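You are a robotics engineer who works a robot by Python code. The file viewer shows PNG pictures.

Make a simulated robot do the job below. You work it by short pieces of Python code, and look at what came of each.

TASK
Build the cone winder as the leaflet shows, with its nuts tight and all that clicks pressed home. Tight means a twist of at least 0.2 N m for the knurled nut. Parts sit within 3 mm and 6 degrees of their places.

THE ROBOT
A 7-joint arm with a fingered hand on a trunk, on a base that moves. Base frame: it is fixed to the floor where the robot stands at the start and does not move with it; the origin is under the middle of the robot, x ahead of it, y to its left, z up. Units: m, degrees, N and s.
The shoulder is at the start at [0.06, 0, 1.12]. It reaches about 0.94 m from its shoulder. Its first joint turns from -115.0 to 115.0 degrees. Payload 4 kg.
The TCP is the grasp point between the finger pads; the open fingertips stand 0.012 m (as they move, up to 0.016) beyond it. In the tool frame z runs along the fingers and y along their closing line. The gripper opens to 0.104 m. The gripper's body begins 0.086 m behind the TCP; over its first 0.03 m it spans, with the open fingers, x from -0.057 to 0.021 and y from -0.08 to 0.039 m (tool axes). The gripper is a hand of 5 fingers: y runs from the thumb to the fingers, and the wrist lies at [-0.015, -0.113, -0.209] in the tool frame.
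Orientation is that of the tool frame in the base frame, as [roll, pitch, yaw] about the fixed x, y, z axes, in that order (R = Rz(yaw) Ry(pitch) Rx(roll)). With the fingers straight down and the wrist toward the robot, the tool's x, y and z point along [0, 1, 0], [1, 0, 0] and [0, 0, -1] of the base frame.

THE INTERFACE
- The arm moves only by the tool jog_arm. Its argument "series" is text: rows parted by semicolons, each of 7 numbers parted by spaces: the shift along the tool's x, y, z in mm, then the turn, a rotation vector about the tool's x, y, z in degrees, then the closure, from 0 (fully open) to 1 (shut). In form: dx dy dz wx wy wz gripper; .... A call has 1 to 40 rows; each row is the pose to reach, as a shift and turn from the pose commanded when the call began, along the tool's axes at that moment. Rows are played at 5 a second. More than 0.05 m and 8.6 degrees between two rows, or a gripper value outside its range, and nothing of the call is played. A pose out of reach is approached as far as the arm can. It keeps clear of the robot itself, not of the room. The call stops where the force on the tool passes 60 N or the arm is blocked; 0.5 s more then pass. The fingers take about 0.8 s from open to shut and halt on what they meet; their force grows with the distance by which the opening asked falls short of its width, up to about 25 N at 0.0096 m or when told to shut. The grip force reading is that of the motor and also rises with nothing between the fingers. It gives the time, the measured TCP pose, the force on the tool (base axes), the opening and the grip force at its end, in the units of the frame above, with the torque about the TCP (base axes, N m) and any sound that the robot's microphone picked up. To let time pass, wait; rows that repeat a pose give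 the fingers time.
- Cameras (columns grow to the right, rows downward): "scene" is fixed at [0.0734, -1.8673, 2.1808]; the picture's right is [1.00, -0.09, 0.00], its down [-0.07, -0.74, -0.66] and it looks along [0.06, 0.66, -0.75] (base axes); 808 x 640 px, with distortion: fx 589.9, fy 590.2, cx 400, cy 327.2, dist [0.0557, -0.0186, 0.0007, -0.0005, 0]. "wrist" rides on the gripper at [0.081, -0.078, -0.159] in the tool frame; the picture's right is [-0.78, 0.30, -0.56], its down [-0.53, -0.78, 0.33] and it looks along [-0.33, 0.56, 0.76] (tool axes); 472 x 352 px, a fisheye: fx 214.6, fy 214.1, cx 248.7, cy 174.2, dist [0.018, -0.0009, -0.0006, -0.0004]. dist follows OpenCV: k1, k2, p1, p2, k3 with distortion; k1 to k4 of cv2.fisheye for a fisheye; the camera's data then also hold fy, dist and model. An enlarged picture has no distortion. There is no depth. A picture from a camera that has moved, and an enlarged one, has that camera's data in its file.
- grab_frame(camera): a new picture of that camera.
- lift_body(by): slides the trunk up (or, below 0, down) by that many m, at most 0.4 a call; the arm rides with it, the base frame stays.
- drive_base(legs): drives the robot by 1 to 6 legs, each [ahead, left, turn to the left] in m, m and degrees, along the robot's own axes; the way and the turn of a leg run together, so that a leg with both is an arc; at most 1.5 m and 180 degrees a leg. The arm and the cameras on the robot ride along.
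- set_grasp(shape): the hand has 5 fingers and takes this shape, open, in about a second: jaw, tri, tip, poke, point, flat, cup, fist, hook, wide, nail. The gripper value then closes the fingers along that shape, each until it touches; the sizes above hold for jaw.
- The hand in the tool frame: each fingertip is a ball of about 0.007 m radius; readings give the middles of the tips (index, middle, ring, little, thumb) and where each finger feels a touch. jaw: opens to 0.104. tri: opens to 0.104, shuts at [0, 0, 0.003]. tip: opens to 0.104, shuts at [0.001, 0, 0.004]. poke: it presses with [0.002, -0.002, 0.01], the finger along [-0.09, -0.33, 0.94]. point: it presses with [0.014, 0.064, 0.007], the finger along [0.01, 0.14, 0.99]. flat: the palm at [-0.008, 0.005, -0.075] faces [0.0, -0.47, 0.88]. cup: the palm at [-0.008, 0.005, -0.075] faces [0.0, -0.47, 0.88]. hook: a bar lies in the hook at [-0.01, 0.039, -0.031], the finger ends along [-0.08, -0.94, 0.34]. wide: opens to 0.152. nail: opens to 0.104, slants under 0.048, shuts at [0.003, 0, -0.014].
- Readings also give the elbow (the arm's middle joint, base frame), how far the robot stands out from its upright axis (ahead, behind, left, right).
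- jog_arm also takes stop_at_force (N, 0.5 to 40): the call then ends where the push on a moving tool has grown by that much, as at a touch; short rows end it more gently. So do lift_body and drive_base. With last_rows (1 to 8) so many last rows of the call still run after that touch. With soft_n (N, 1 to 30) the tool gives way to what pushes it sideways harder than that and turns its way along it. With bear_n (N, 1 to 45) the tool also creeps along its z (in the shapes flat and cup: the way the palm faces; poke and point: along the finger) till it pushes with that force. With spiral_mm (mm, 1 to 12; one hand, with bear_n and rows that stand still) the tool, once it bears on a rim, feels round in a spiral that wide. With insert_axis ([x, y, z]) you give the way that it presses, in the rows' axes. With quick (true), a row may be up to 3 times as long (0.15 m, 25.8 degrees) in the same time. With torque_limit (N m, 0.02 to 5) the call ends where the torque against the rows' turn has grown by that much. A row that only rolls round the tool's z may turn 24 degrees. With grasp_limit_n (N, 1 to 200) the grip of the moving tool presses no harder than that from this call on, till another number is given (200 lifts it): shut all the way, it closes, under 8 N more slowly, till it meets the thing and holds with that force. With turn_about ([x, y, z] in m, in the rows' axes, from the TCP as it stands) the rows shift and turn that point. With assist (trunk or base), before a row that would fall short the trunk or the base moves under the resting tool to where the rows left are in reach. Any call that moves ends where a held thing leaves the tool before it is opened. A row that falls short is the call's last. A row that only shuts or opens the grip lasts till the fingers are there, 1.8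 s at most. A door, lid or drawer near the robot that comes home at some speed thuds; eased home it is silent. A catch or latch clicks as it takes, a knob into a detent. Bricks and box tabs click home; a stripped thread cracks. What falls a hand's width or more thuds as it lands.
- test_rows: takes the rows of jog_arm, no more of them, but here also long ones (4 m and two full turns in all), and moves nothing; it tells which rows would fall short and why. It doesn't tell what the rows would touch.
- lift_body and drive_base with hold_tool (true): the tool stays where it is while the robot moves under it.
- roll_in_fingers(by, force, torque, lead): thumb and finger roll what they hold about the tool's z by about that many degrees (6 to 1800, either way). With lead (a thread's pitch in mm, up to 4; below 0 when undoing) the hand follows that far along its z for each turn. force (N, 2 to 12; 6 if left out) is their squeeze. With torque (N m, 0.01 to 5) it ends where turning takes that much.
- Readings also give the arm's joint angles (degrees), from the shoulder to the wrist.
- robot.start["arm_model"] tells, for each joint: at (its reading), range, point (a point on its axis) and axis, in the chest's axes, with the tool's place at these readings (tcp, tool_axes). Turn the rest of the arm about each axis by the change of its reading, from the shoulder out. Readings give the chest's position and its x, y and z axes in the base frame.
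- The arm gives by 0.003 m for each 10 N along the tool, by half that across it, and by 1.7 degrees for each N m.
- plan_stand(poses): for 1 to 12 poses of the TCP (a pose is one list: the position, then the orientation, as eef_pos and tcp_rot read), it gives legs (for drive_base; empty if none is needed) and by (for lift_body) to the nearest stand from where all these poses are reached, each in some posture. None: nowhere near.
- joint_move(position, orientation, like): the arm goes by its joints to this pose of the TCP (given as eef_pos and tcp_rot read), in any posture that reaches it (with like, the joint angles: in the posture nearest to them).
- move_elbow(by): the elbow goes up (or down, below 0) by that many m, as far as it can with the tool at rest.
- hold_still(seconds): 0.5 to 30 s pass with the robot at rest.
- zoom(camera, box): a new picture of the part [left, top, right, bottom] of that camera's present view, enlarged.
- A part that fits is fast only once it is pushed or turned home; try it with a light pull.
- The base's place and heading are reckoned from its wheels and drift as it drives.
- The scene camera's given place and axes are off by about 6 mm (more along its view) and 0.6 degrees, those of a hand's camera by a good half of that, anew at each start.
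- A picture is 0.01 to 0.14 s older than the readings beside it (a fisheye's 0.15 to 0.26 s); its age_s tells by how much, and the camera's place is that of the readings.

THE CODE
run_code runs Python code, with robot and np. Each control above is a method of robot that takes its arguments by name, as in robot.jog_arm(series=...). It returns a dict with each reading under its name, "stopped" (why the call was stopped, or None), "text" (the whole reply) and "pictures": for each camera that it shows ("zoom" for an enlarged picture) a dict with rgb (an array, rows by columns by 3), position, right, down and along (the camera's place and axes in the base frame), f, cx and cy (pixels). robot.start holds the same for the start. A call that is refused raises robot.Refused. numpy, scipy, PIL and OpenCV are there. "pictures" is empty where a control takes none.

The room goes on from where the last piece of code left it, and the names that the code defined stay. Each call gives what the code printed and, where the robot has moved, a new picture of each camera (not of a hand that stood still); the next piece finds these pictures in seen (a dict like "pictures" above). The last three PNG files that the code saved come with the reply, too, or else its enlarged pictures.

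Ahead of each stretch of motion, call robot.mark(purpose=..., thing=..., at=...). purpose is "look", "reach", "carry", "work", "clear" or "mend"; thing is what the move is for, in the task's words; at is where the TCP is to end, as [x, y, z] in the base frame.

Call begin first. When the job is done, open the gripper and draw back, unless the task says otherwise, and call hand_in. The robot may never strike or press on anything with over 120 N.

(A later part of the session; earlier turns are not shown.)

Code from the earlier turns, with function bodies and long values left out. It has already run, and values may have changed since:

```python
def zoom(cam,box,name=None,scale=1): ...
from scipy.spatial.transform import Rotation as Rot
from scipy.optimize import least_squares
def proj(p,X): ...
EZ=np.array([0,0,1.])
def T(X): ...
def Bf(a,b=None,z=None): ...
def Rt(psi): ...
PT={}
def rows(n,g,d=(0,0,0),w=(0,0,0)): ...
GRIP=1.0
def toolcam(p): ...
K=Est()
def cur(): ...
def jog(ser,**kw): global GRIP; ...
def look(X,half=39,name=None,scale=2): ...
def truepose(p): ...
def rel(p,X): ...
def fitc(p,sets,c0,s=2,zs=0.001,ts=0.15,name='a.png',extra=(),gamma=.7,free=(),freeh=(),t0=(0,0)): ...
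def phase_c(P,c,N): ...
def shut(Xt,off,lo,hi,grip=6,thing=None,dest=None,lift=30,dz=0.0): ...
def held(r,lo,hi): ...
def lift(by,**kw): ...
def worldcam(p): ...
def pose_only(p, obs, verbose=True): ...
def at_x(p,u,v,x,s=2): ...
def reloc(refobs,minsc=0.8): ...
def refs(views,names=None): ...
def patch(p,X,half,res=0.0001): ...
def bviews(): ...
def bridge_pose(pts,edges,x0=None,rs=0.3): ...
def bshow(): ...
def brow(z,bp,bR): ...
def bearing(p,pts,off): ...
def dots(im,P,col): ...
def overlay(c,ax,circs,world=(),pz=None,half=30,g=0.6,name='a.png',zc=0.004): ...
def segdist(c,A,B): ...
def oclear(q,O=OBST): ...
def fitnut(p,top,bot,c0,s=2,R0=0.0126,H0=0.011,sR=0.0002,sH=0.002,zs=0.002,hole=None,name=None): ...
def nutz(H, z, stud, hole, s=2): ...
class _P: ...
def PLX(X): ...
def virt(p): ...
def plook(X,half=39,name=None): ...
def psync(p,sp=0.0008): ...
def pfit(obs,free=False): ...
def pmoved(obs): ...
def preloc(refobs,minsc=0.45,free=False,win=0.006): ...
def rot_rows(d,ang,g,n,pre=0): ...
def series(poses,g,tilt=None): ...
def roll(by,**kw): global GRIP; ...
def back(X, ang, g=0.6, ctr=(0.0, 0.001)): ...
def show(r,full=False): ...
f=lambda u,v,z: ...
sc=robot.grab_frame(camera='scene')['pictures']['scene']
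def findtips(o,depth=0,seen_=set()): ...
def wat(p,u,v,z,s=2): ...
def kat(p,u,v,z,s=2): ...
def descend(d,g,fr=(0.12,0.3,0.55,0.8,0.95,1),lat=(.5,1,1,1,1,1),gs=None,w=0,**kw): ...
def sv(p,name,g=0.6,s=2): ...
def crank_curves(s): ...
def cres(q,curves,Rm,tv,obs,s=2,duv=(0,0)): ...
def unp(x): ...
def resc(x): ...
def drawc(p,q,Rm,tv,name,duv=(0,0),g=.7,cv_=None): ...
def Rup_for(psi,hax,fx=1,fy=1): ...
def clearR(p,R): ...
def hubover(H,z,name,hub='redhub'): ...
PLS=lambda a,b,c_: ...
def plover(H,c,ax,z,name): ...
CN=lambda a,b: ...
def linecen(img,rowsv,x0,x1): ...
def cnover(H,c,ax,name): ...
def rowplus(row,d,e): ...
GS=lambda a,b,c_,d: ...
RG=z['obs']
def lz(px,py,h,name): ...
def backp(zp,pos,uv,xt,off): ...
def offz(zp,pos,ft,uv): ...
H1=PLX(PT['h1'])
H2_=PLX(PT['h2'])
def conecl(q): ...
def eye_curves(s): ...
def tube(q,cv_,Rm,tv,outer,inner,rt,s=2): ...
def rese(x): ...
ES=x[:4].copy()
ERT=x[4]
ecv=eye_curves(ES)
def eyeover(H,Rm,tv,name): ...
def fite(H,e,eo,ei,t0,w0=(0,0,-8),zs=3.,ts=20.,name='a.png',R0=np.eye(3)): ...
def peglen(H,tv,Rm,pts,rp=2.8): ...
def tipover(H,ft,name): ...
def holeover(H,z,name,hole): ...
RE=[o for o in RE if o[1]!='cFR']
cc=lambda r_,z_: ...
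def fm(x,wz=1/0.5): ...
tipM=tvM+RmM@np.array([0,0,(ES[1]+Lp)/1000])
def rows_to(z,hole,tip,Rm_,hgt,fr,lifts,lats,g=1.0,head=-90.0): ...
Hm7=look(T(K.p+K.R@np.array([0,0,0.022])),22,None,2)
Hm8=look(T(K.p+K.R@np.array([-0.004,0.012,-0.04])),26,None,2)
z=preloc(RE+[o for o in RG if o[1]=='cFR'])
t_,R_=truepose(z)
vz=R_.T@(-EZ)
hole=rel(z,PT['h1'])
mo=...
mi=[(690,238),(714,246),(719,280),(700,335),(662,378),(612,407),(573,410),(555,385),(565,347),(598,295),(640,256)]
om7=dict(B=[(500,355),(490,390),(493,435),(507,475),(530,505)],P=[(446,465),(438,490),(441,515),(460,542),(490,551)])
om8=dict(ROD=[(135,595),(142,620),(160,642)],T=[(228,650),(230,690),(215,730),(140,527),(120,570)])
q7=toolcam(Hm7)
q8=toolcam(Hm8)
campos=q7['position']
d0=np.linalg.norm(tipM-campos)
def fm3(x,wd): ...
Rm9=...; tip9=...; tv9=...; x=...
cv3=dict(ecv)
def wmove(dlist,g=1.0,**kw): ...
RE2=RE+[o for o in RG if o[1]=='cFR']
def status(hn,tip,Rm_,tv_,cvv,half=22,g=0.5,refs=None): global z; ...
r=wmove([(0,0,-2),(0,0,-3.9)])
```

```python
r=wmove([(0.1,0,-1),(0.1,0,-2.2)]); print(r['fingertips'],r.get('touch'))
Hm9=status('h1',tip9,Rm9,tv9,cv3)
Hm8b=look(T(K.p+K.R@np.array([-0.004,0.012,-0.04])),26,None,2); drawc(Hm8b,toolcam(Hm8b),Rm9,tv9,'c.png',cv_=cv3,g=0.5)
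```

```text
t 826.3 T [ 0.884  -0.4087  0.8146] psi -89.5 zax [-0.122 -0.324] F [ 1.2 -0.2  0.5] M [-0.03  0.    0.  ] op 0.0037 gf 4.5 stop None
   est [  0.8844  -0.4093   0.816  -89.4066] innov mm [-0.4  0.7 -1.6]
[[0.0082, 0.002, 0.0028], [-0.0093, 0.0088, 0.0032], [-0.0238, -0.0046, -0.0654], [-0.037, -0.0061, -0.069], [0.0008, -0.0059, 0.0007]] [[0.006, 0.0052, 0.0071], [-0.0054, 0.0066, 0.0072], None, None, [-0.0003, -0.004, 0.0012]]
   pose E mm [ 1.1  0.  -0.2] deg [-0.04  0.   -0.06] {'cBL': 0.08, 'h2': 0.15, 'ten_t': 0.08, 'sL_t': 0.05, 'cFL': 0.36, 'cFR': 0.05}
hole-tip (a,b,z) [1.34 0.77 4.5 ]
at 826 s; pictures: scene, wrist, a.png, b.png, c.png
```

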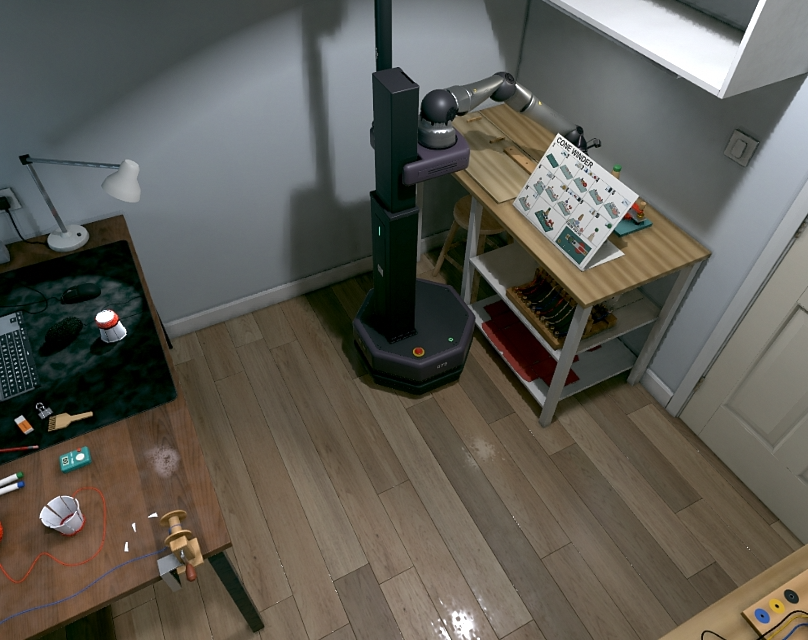

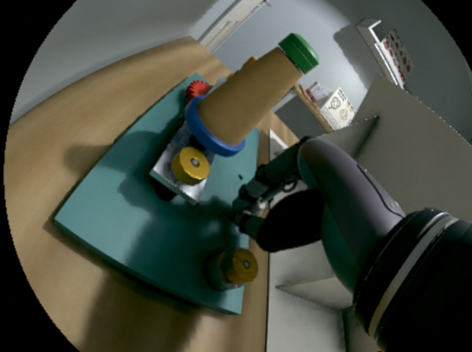

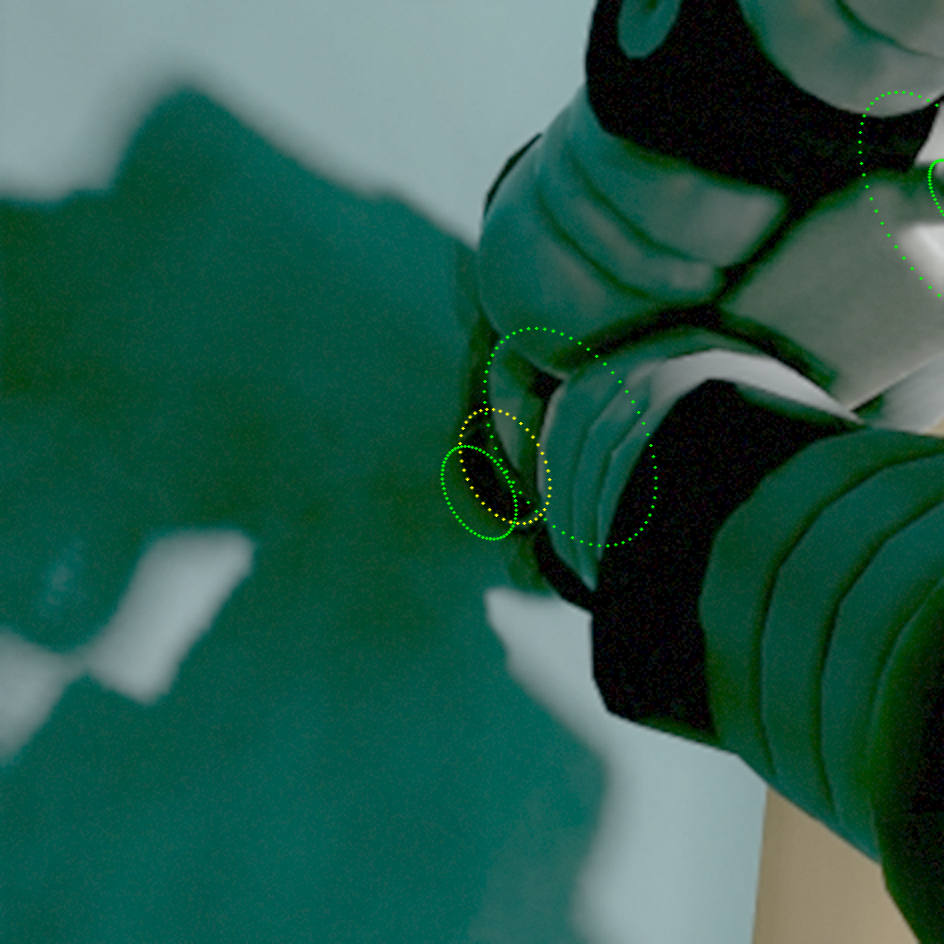

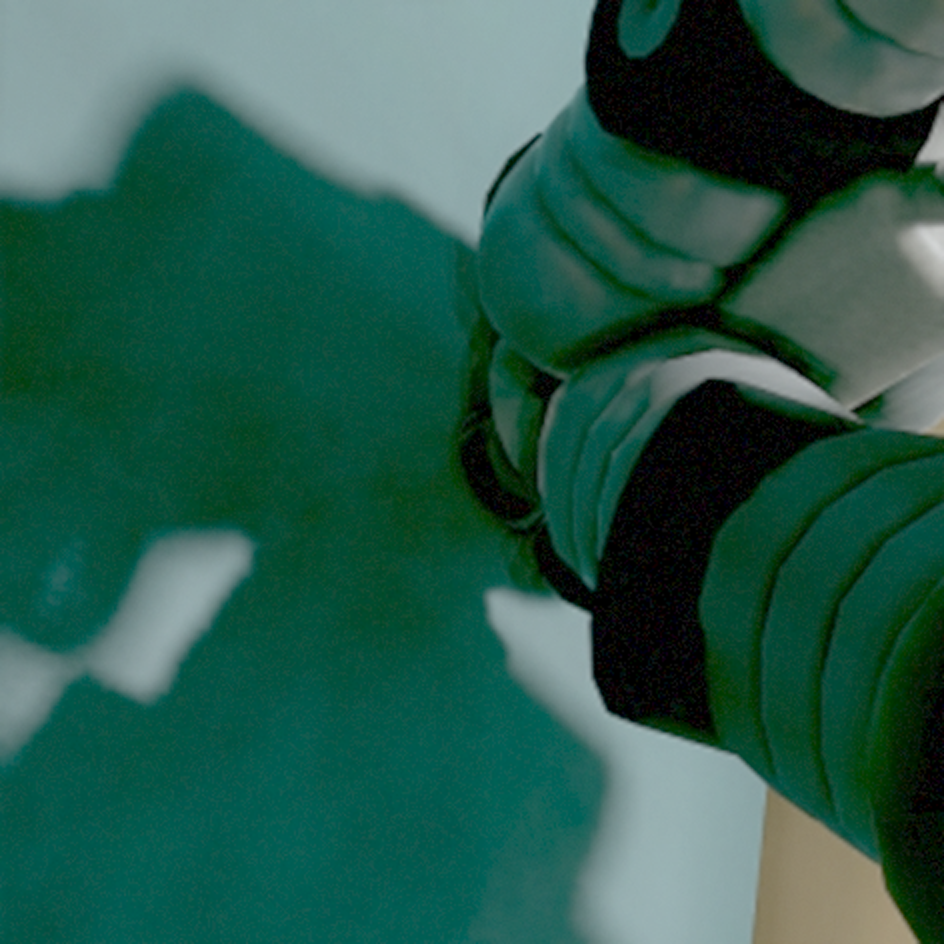

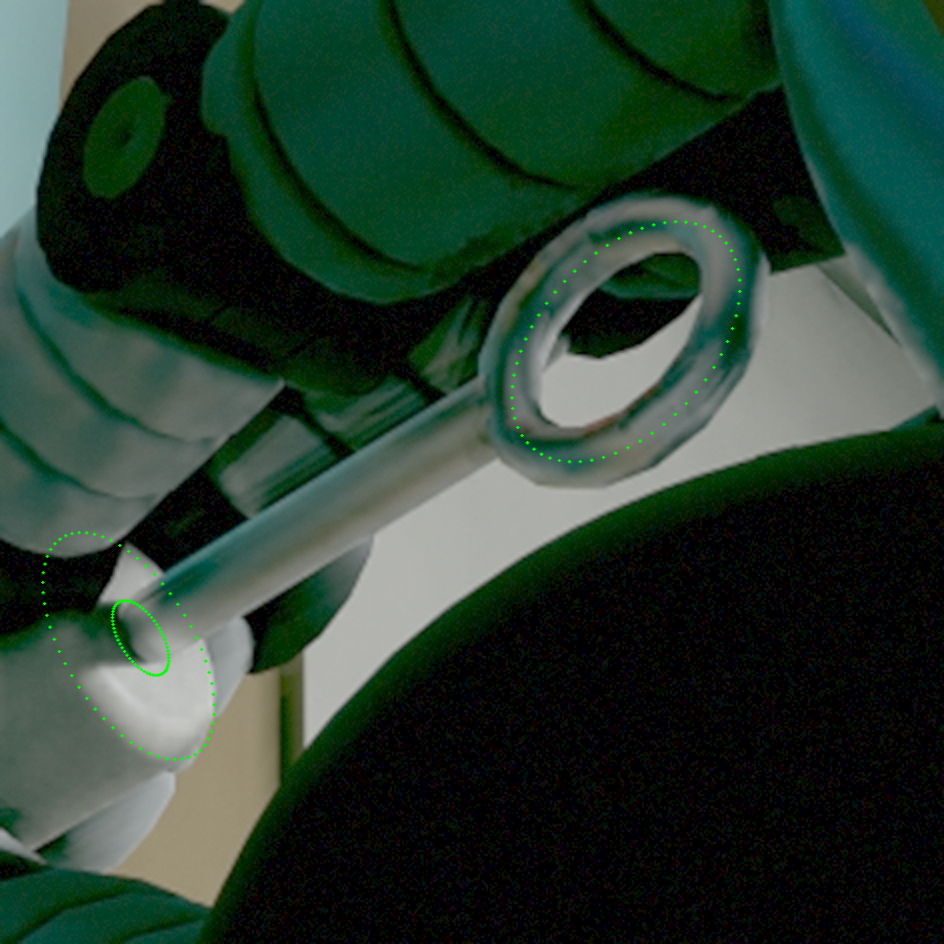

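```python
robot.mark(purpose='work',thing='eyelet',at=(K.p-EZ*0.005).tolist())
r=wmove([(0.2,0.1,-d) for d in (1.5,3,4.5,5.8,7)],stop_at_force=5); print(r['fingertips'],r.get('touch'))
Hm9=status('h1',tip9,Rm9,tv9,cv3)
Hm8b=look(T(K.p+K.R@np.array([-0.004,0.012,-0.04])),26,None,2); drawc(Hm8b,toolcam(Hm8b),Rm9,tv9,'c.png',cv_=cv3,g=0.5)
```

```text
t 827.8 T [ 0.884  -0.4098  0.8104] psi -89.6 zax [-0.123 -0.323] F [-0.4  0.8  1. ] M [ 0.    0.   -0.01] op 0.0021 gf 4.6 stop None
   est [  0.8841  -0.41     0.8076 -89.4125] innov mm [-0.1  0.2  3.2]
[[0.0082, 0.002, 0.0028], [-0.0098, 0.008, 0.0041], [-0.0238, -0.0046, -0.0654], [-0.037, -0.0061, -0.069], [0.0008, -0.0059, 0.0007]] [[0.006, 0.0042, 0.0064], [-0.0058, 0.007, 0.0074], None, None, [0.0004, -0.0027, 0.0018]]
   pose E mm [ 0.6 -0.7 -1.3] deg [0.02 0.03 0.05] {'cBL': 0.08, 'h2': 0.16, 'ten_t': 0.03, 'sL_t': 0.07, 'cFL': 0.45, 'cFR': 0.11}
hole-tip (a,b,z) [0.18 0.69 9.56]
at 828 s; pictures: scene, wrist, a.png, b.png, c.png
```

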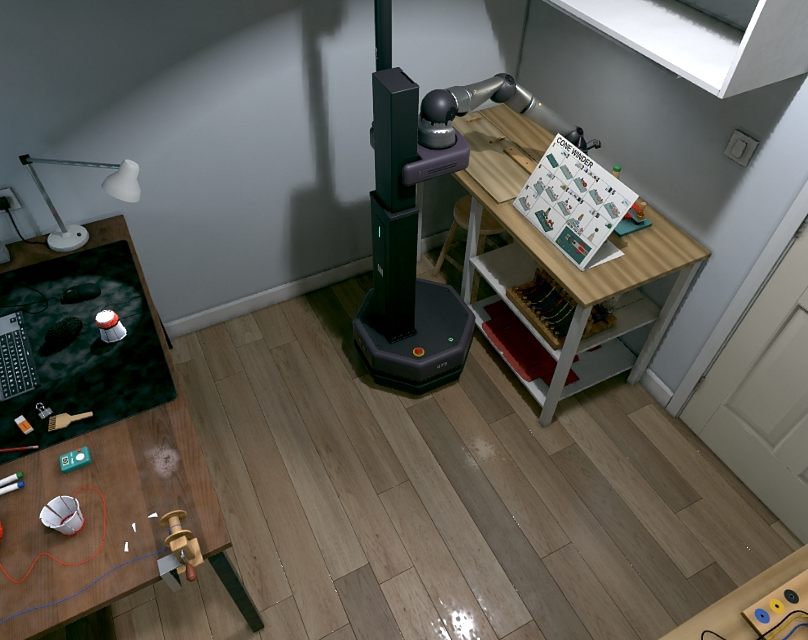

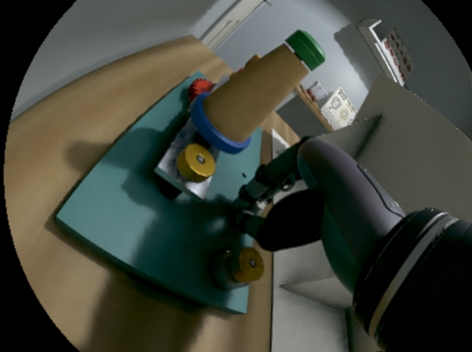

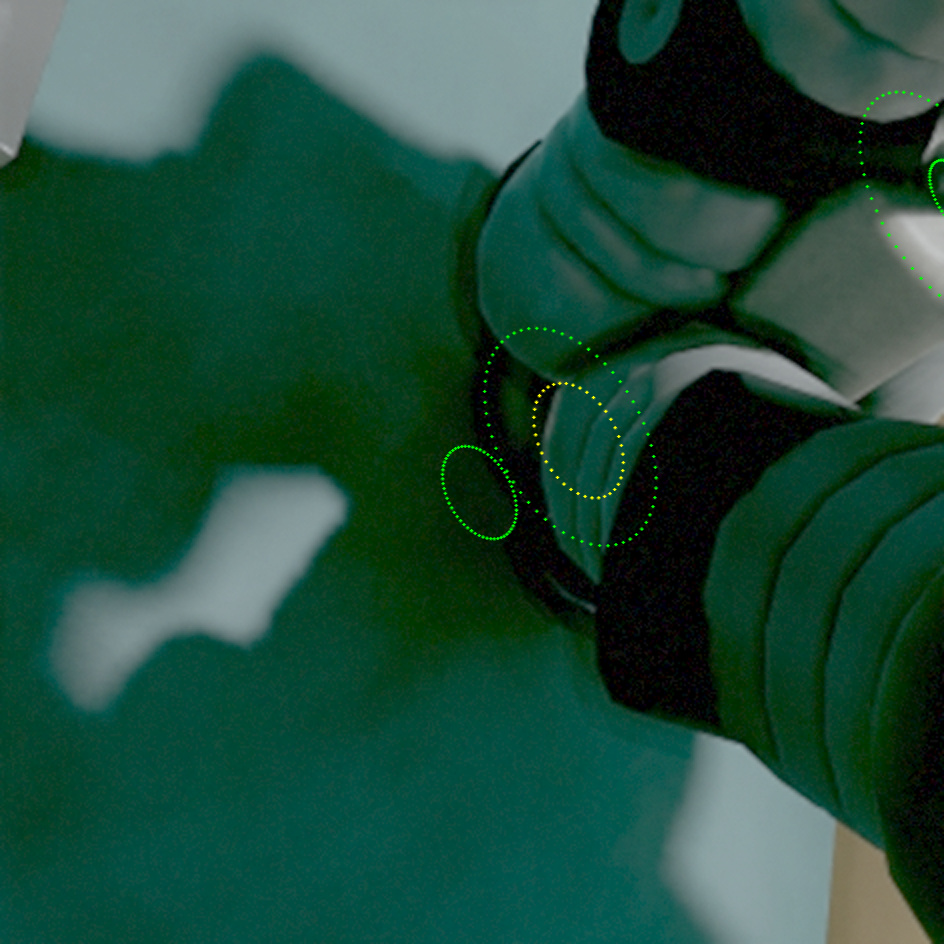

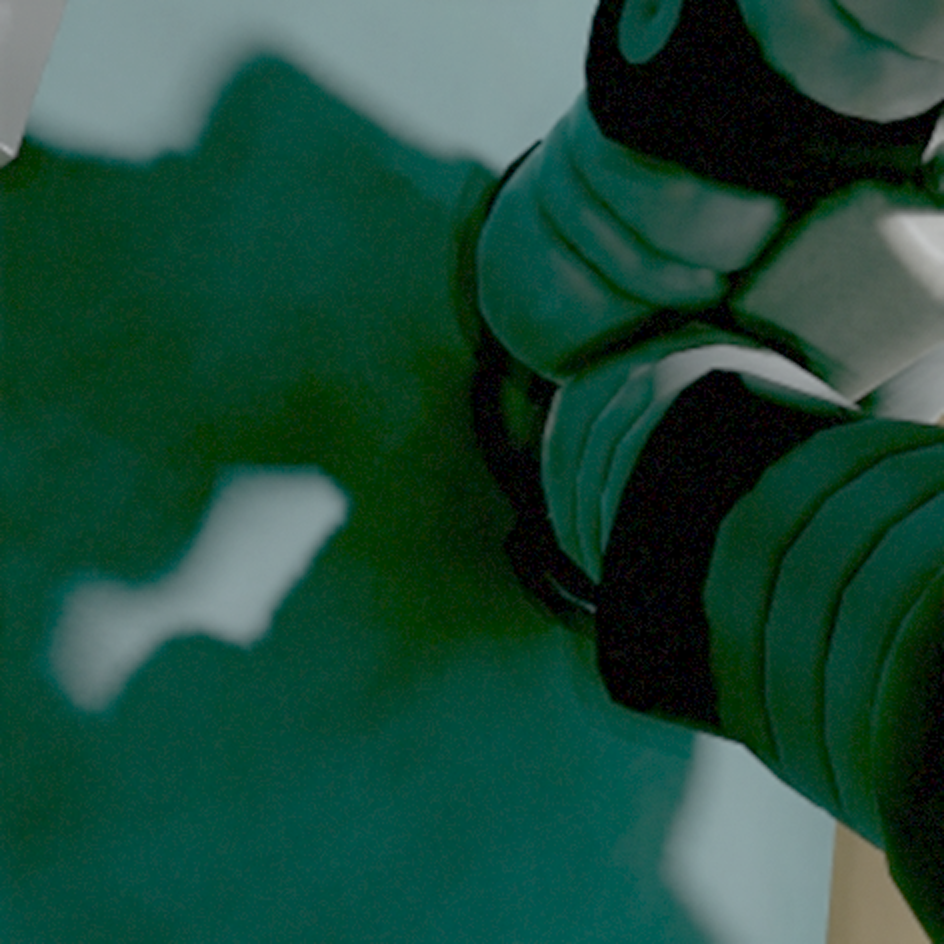

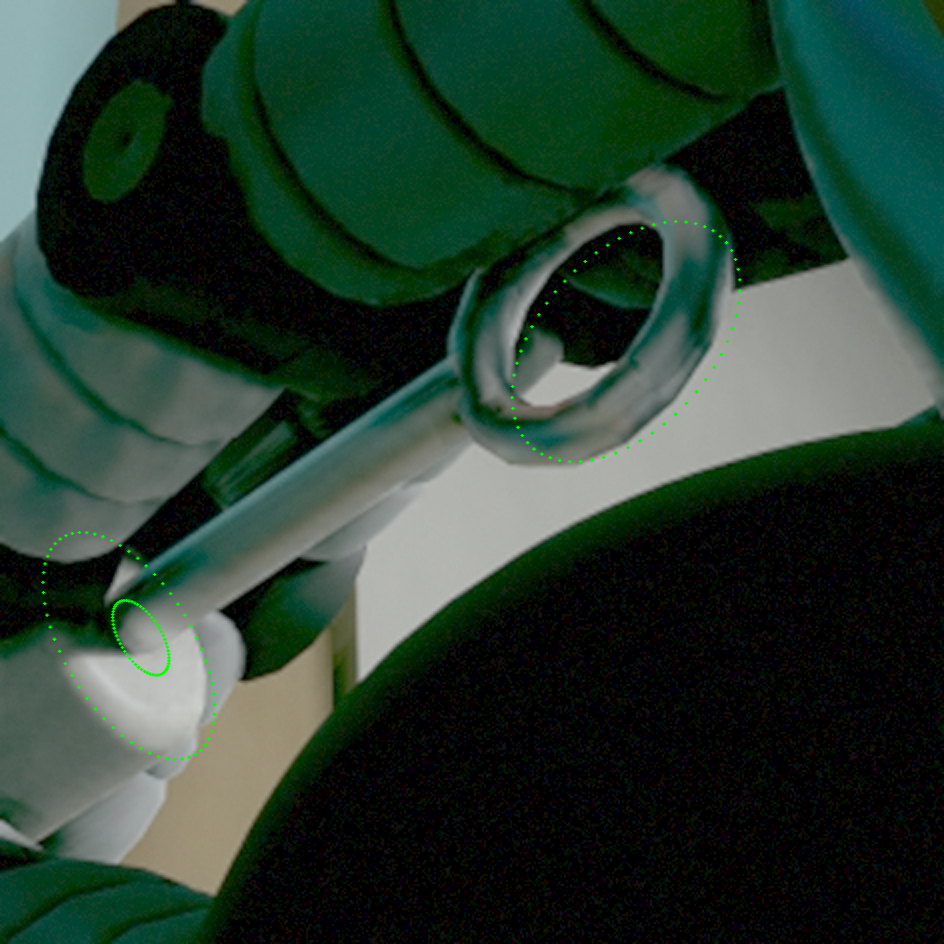

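```python
t_,R_=truepose(z); Rg=Rt(-97); w=Rot.from_matrix(R_.T@Rg).as_rotvec(); hb=Bf(PT['h1'])
pg=hb+EZ*0.0295-Rg@np.array([-0.0002,0.0005,0]); print(T(t_),T(pg),np.degrees(w))
out=[]
for f,up,g_ in [(0,0.0,0.86),(0,0.002,0.78),(0.15,0.002,0.75),(0.42,0.001,0.75),(0.72,0,0.75),(0.93,0,0.75),(1,0,0.75)]:
    d=R_.T@((pg-t_)*f+EZ*up)*1000; out.append(' '.join('%.2f'%v for v in np.r_[d,np.degrees(w)*f])+' %.3f'%g_)
robot.mark(purpose='mend',thing='eyelet',at=(K.p+pg-t_).tolist())
r=jog('; '.join(out)); print(r['fingertips'],r.get('touch'))
z=preloc(RE); t_,R_=truepose(z); vz=R_.T@(-EZ)
tvn=rel(z,PT['h1']+np.array([0,0,ES[1]/1000])); Rn=R_.T@Rt(-90); print(tvn*1000)
Hn1=look(T(K.p+K.R@np.array([0,0,-0.008])),38,None,2); drawc(Hn1,toolcam(Hn1),Rn,tvn,'a.png',cv_=ecv,g=0.5); sv(Hn1,'b.png',0.5)
```

```text
[ 0.8849 -0.4059  0.8092] [ 0.8832 -0.4088  0.8236] [19.3299  5.7634  6.802 ]
t 830.4 T [ 0.8832 -0.4127  0.8225] psi -97.4 zax [-0.001  0.005] F [-0.8  0.5  0.5] M [ 0.02 -0.03  0.01] op 0.0252 gf 0.1 stop None
   est [  0.8833  -0.4129   0.8235 -97.4916] innov mm [-0.1  0.2 -1.1]
[[0.0078, 0.02, 0.0045], [-0.0096, 0.0198, 0.0041], [-0.0254, -0.0071, -0.0557], [-0.0352, -0.0073, -0.062], [0.0001, -0.0212, 0.0028]] None
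   pose E mm [ 0.9 -0.9 -1.2] deg [-0.04  0.03 -0.14] {'cBL': 0.16, 'h2': 0.29, 'ten_t': 0.16, 'sL_t': 0.01, 'cFL': 0.28}
[-1.0002  0.7538 -3.6706]
at 830 s; pictures: scene, wrist, a.png, b.png
```

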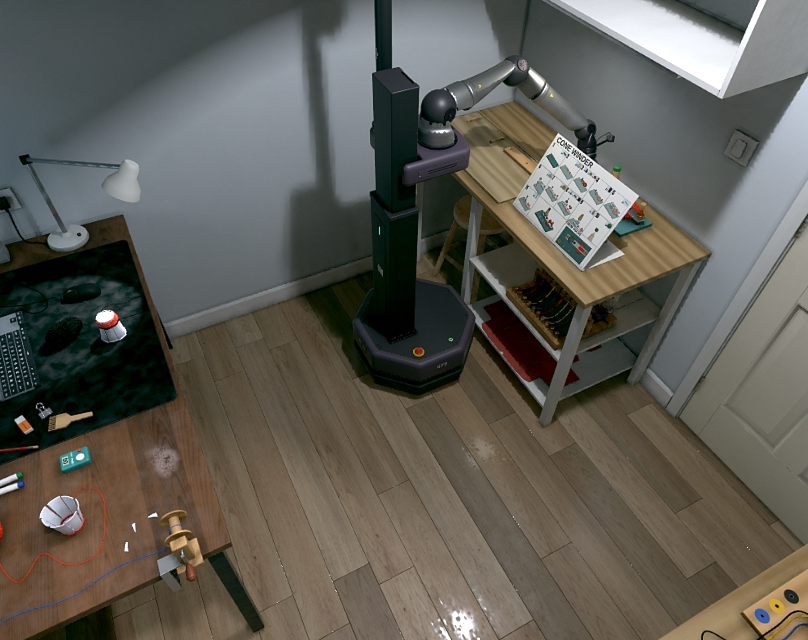

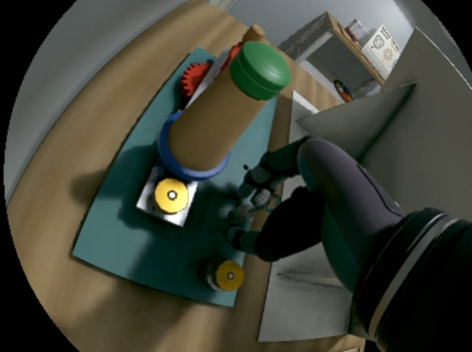

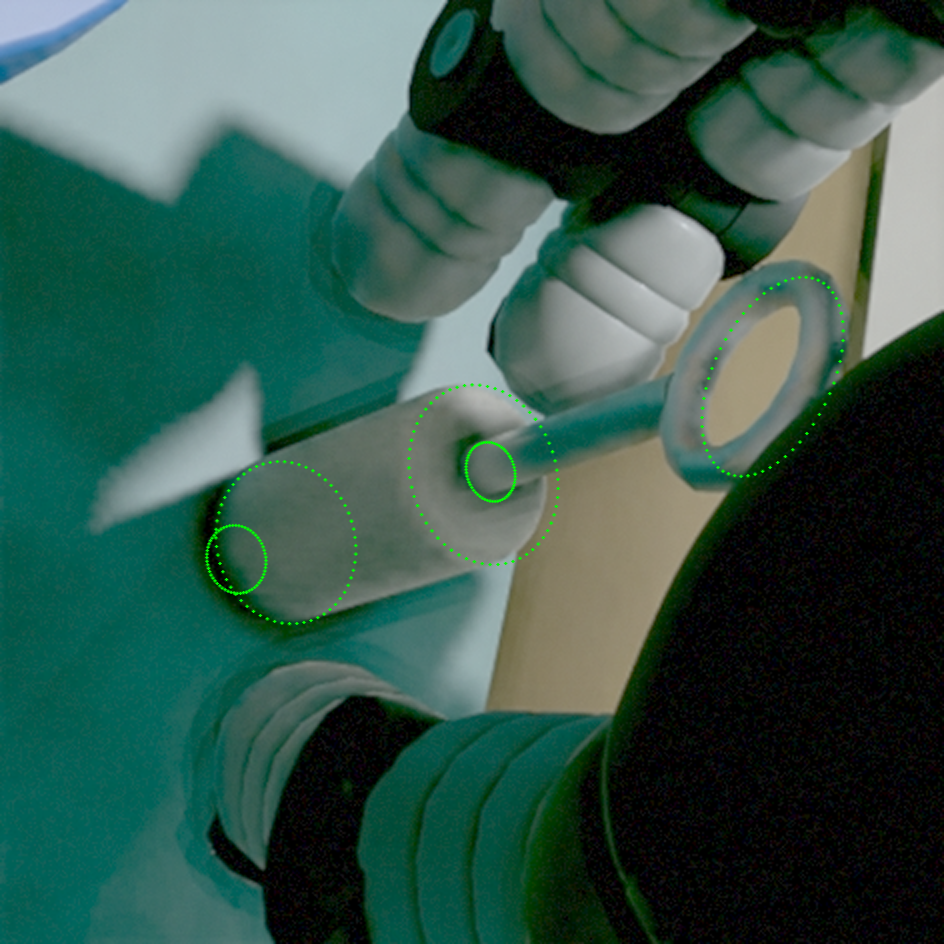

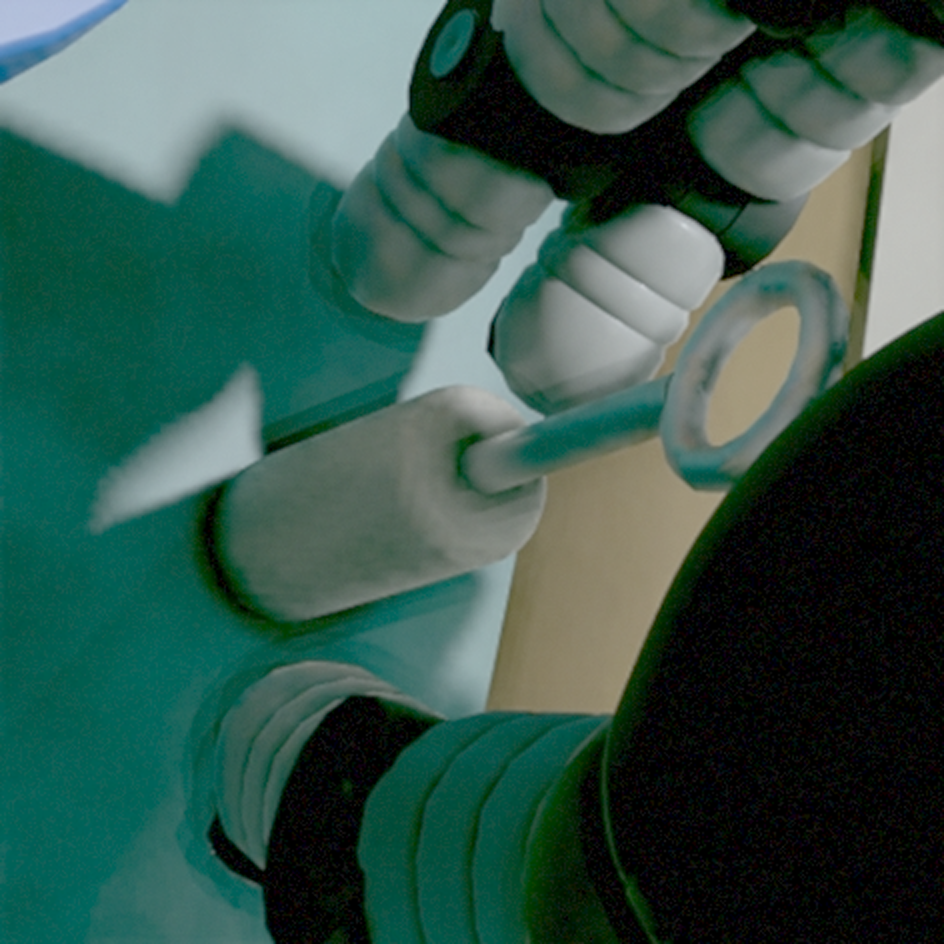

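```python
en=dict(T=[(455,385),(490,393),(520,415),(546,490),(538,528),(515,552),(490,562)],B=[(216,535),(224,490),(245,467),(224,575),(250,606),(285,620)])
eno=[(785,260),(820,268),(843,300),(847,345),(838,380),(720,491),(690,486),(668,460),(660,420),(672,370),(703,315),(745,274)]
eni=[(790,305),(800,322),(798,355),(780,395),(750,430),(718,446),(705,432),(708,395),(728,352),(758,318)]
qn=toolcam(Hn1); hole=rel(z,PT['h1'])
def fn(x):
    s=np.array([7.0,x[0],x[1],7.0]); cvv=eye_curves(s); Rm_=Rn@Rot.from_rotvec([x[5],x[6],x[2]],degrees=True).as_matrix(); tv_=hole+Rn@np.array([x[3],x[4],0])/1000-Rm_[:,2]*x[0]/1000
    return np.array(cres(qn,cvv,Rm_,tv_,en)+tube(qn,cvv,Rm_,tv_,eno,eni,1.5)+[x[5]/0.1,x[6]/0.1])
so=least_squares(fn,[31,32,0,0,0,0,0]); x=so.x; print(np.round(x,2),np.round(np.sqrt(np.diag(np.linalg.inv(so.jac.T@so.jac))),2),np.sqrt(np.mean(so.fun**2)))
cvv=eye_curves([7,x[0],x[1],7]); Rm_=Rn@Rot.from_rotvec([x[5],x[6],x[2]],degrees=True).as_matrix(); tv_=hole+Rn@np.array([x[3],x[4],0])/1000-Rm_[:,2]*x[0]/1000
print(tv_*1000); drawc(Hn1,qn,Rm_,tv_,'a.png',cv_=cvv,g=0.5)
```

```text
[29.67 32.55  4.33  0.12  0.32  0.08 -0.01] [0.2  0.17 0.55 0.09 0.08 0.08 0.09] 0.6303859820648647
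[-0.8311  1.0989 -2.012 ]
at 830 s; pictures: a.png
```

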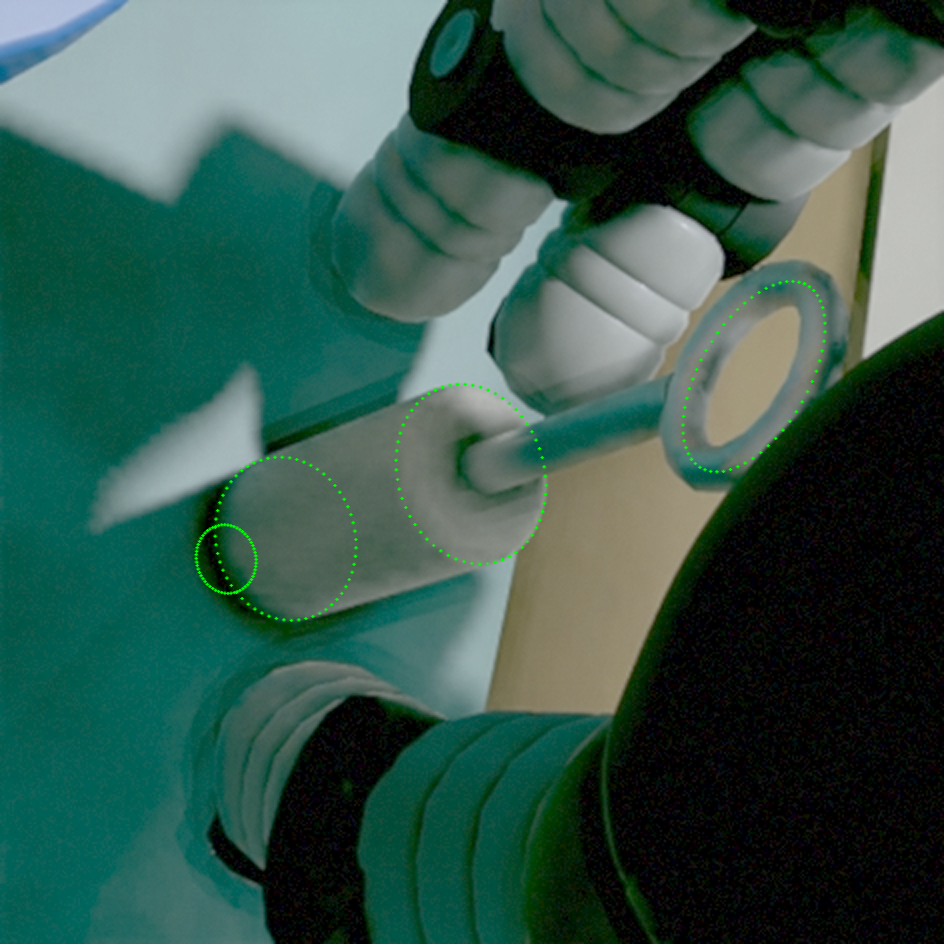

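```python
ES[1]=29.8; ES[2]=32.5; ES[0]=7.0; ES[3]=7.0; ecv=eye_curves(ES); ecv['P']=cc(2.95,ES[1]+7.6)
robot.mark(purpose='work',thing='eyelet',at=K.p.tolist())
r=jog('-0.3 0.2 1.5 0 0 0 0.8; '+rows(2,1.0,(-0.3,0.2,1.5)),grasp_limit_n=5); print(r['fingertips'],r.get('touch'))
z=preloc(RE); t_,R_=truepose(z); vz=R_.T@(-EZ)
tvn=rel(z,PT['h1']+np.array([0,0,ES[1]/1000])); Rn=R_.T@Rt(-90); print(tvn*1000)
Hn2=look(T(K.p+K.R@np.array([0,0,-0.018])),34,None,2); drawc(Hn2,toolcam(Hn2),Rn,tvn,'a.png',cv_=ecv,g=0.5); sv(Hn2,'b.png',0.5)
```

```text
t 832.2 T [ 0.884  -0.4118  0.8213] psi -97.4 zax [-0.001  0.004] F [-0.6 -0.3  1.8] M [0.05 0.01 0.02] op 0.0058 gf 3.8 stop None
   est [  0.8839  -0.4128   0.8204 -97.4745] innov mm [0.1 1.1 1. ]
[[0.0084, 0.0091, 0.0035], [-0.008, 0.0094, 0.0034], [-0.0251, -0.0069, -0.0594], [-0.0357, -0.0078, -0.0651], [-0.0004, -0.0132, 0.003]] [[0.0052, 0.0036, 0.004], [-0.006, 0.0051, 0.004], None, None, [-0.0015, -0.0064, 0.0032]]
   pose E mm [ 0.6 -1.1 -1.3] deg [-0.03  0.04 -0.13] {'cBL': 0.18, 'h2': 0.16, 'ten_t': 0.17, 'sL_t': 0.03, 'cFL': 0.31}
[-1.3653  0.6687 -4.0154]
at 832 s; pictures: scene, wrist, a.png, b.png
```

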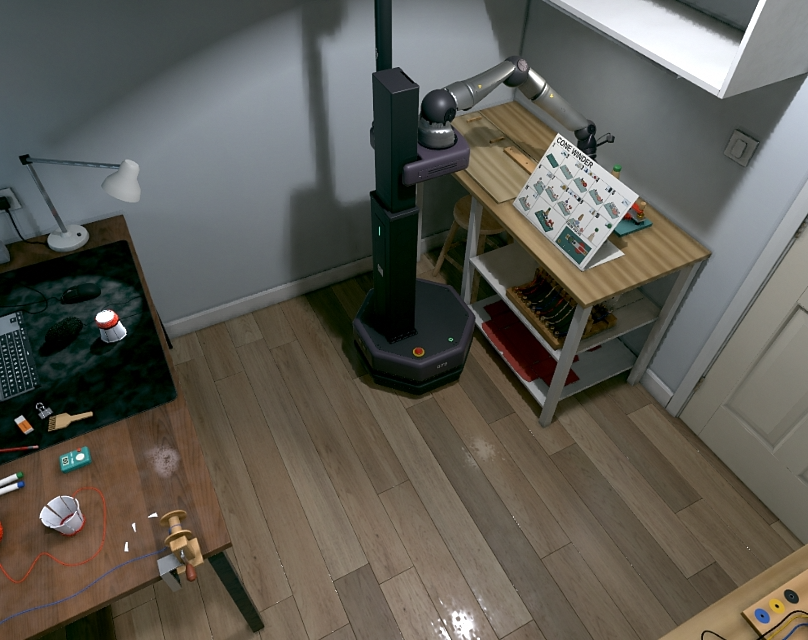

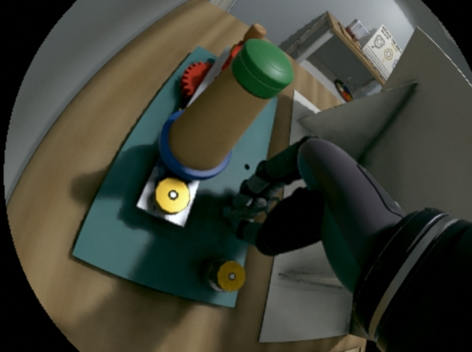

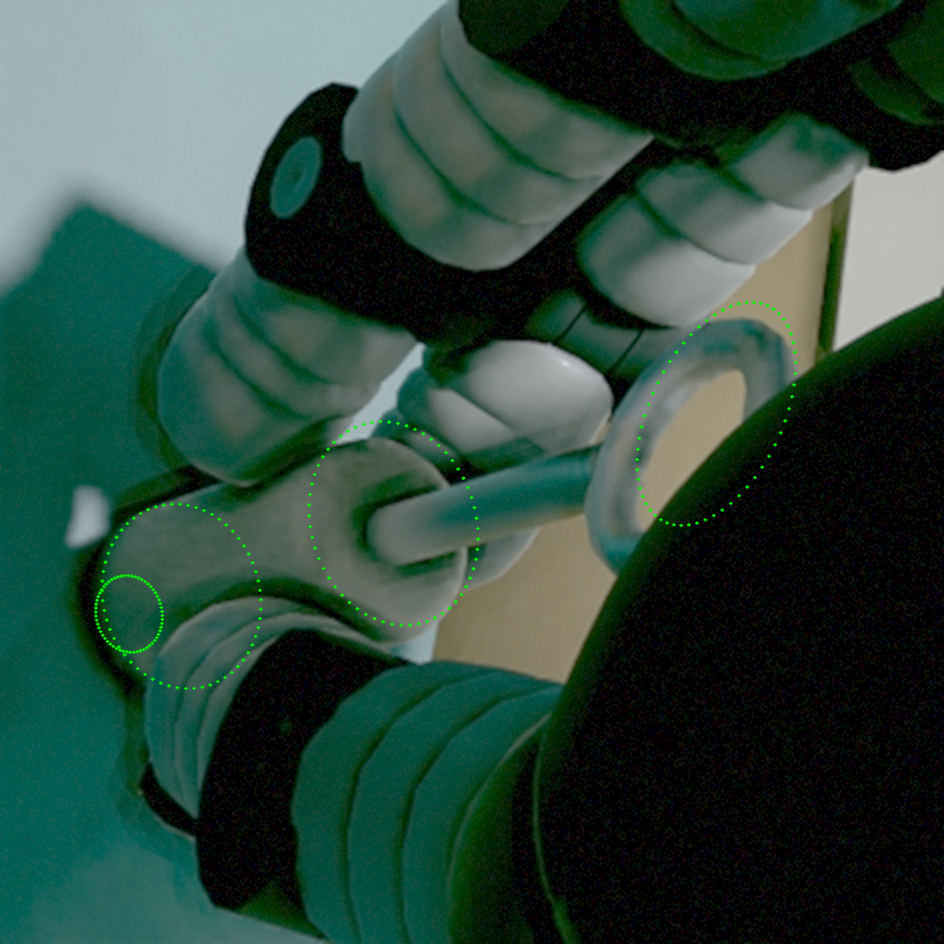

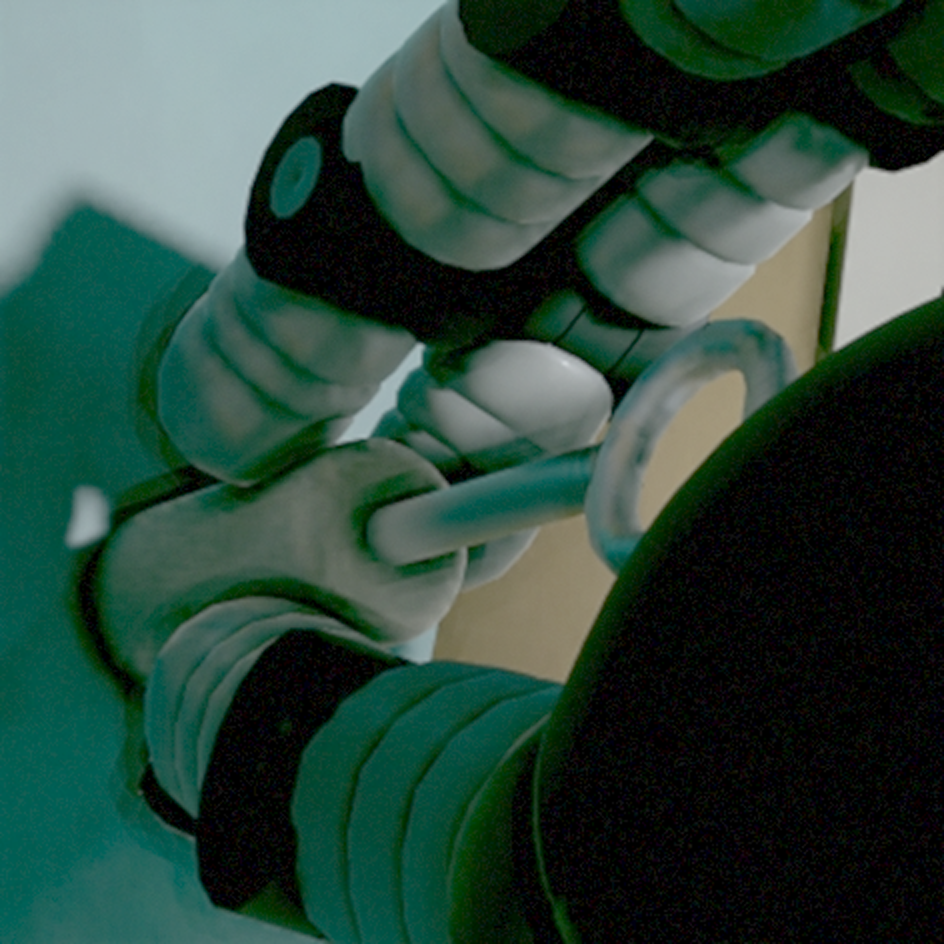

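```python
print(ES, ERT, GRIP, cur())
print({k:np.round(v,4) for k,v in PT.items()})
print(H1,H2_)
```

```text
[ 7.  29.8 32.5  7. ] 1.4919432950377804 1.0 [  0.8845  -0.4129   0.8199 -97.4583]
{'blue_t': array([ 0.9551, -0.4295,  0.8331]), 'cBL': array([ 1.0098, -0.3216,  0.7941]), 'cFL': array([ 0.8599, -0.3213,  0.7941]), 'cFR': array([ 0.8598, -0.6213,  0.7941]), 'conetop': array([ 0.6965, -0.1872,  0.8568]), 'h1': array([ 0.883 , -0.4093,  0.7941]), 'h2': array([ 0.8829, -0.4714,  0.7942]), 'nut1': array([ 0.7505, -0.2355,  0.8008]), 'red_t': array([ 0.955 , -0.5375,  0.8331]), 'sleeve1': array([ 0.6423, -0.1934,  0.811 ]), 'spindle': array([ 0.8118, -0.1007,  0.8887]), 'yel_t': array([ 0.9551, -0.4715,  0.8331]), 'bc1': array([0.6664, 0.027 , 0.7933]), 'bc2': array([0.6289, 0.0282, 0.7932]), 'bh5': array([0.6482, 0.0426, 0.7932]), 'redtop': array([ 0.7092, -0.0522,  0.8284]), 'sp1': array([ 0.6051, -0.0772,  0.7949]), 'cBR': array([ 1.0098, -0.6216,  0.794 ]), 'sL_t': array([ 0.9552, -0.3892,  0.8382]), 'sR_t': array([ 0.9549, -0.5994,  0.8383]), 'ten_t': array([ 0.887 , -0.3491,  0.8243]), 'black': array([0.7024, 0.1633, 0.8016]), 'nut3': array([0.815 , 0.3286, 0.8008]), 'sleeve2': array([0.846 , 0.2432, 0.8111]), 'sp3': array([0.8006, 0.1954, 0.7949]), 'yellow': array([0.751 , 0.2604, 0.8081]), 'bh1': array([0.6546, 0.2525, 0.7932]), 'bh2': array([0.6531, 0.2126, 0.7933]), 'bh3': array([0.6518, 0.1706, 0.7933]), 'bh4': array([0.6499, 0.1047, 0.7932]), 'bc3': array([0.6363, 0.268 , 0.7931]), 'bc4': array([0.674 , 0.2666, 0.7932]), 'disc2': array([0.6611, 0.3441, 0.7937]), 'eye1': array([ 0.8125, -0.1656,  0.8631]), 'eye2': array([ 0.8127, -0.2155,  0.8635]), 'nut2': array([0.596 , 0.2053, 0.8007]), 'disc1': array([0.5954, 0.3367, 0.7943]), 'green': array([0.7204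, 0.0817, 0.8014]), 'disc2_old': array([0.6614, 0.344 , 0.7943]), 'disc1_old': array([0.5956, 0.3367, 0.7942]), 'nut1_old': array([ 0.7505, -0.2355,  0.8008]), 'redhub': array([ 0.9547, -0.5369,  0.8443]), 'bluehub': array([ 0.9553, -0.4294,  0.8443]), 'spin_t': array([ 0.9553, -0.4294,  0.932 ])}
[ 0.8824 -0.4116  0.7941] [ 0.8818 -0.4738  0.7942]
at 832 s; pictures: none, as the robot has not moved
```

```python
Hx=look(np.array([0.884,-0.412,0.828]),60,'a.png',2)
sv(Hx,'a.png',0.7,2)
u,v=proj(sc,Bf(np.array([0.884,-0.43,0.83])))
print(u,v)
zz=zoom('scene',[int(u-50),int(v-50),int(u+50),int(v+50)],'b.png',1.5)
```

```text
594.4443487898913 194.97740726712308
at 832 s; pictures: a.png, b.png
```

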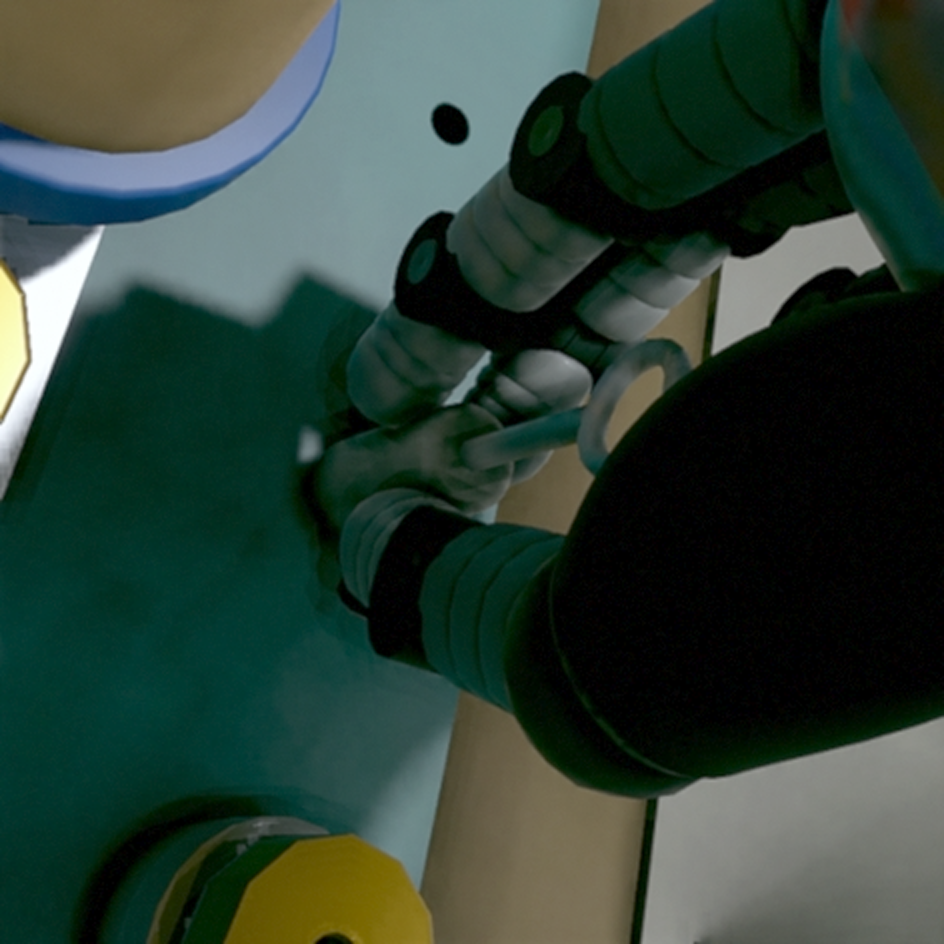

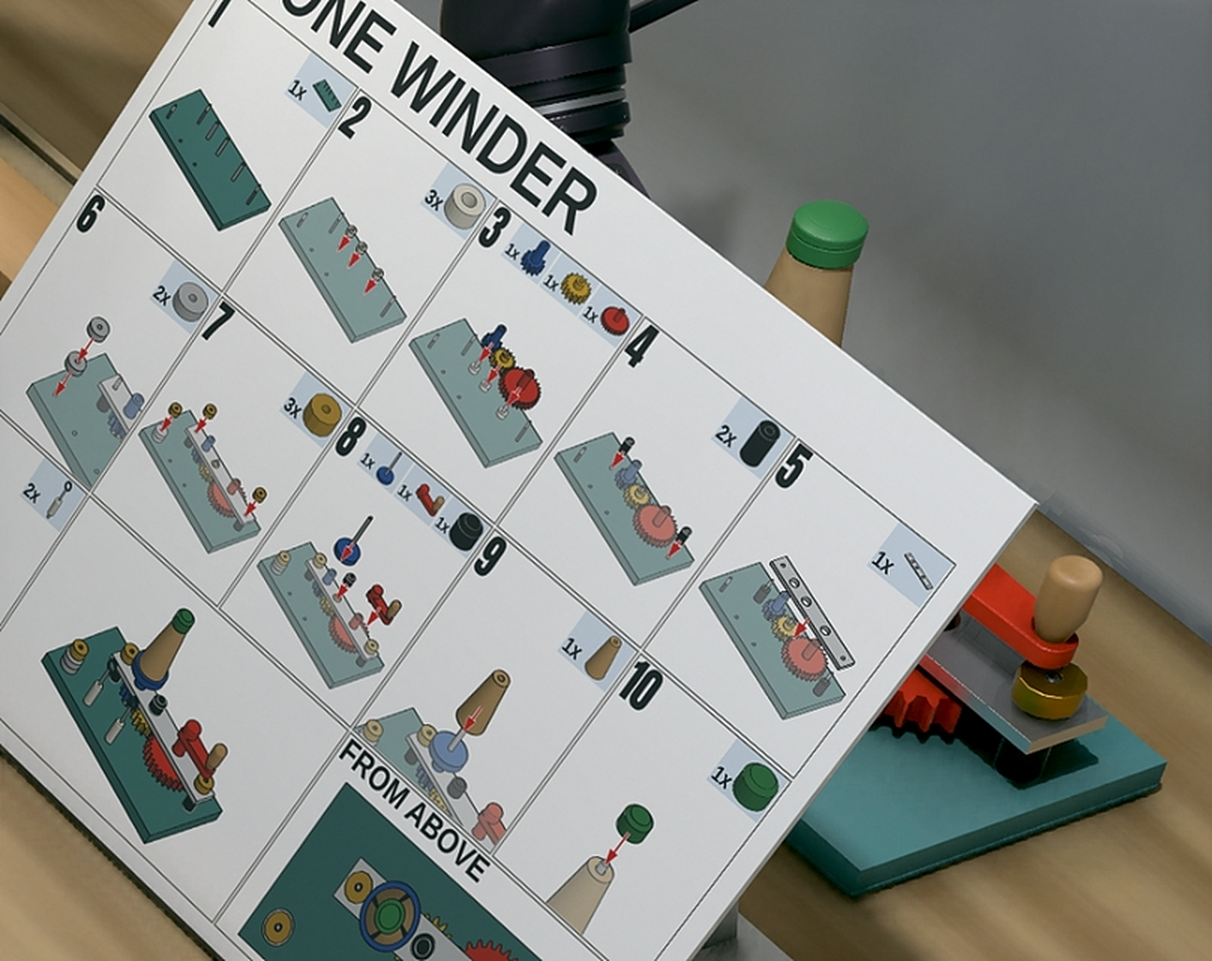

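```python
zz=zoom('scene',[520,195,590,265],'b.png',1.5)
RG1=[o for o in RG if o[1]!='h1']
print([o[1] for o in RG],[o[1] for o in RE],[o[1] for o in RE2])
z=preloc(RG1)
t_,R_=truepose(z); print('h1 in tool',np.round(rel(z,H1)*1000,2), 'down in tool',np.round(R_.T@(-EZ),4), 'psi',np.degrees(np.arctan2(T(R_[:,1])[1],T(R_[:,1])[0])))
Hn3=look(np.array([0.883,-0.412,0.833]),30,None,2); sv(Hn3,'a.png',0.5,2)
```

```text
['cBL', 'h1', 'h2', 'ten_t', 'cFR', 'sL_t'] ['cBL', 'h2', 'ten_t', 'sL_t', 'cFL'] ['cBL', 'h2', 'ten_t', 'sL_t', 'cFL', 'cFR']
   pose E mm [ 0.5 -1.2 -1.5] deg [-0.06  0.02 -0.11] {'cBL': 0.1, 'h2': 0.25, 'ten_t': 0.16, 'cFR': 0.07, 'sL_t': 0.01}
h1 in tool [-1.64  3.07 25.59] down in tool [0.0004 0.0017 1.    ] psi -96.9255975179167
at 832 s; pictures: b.png, a.png
```

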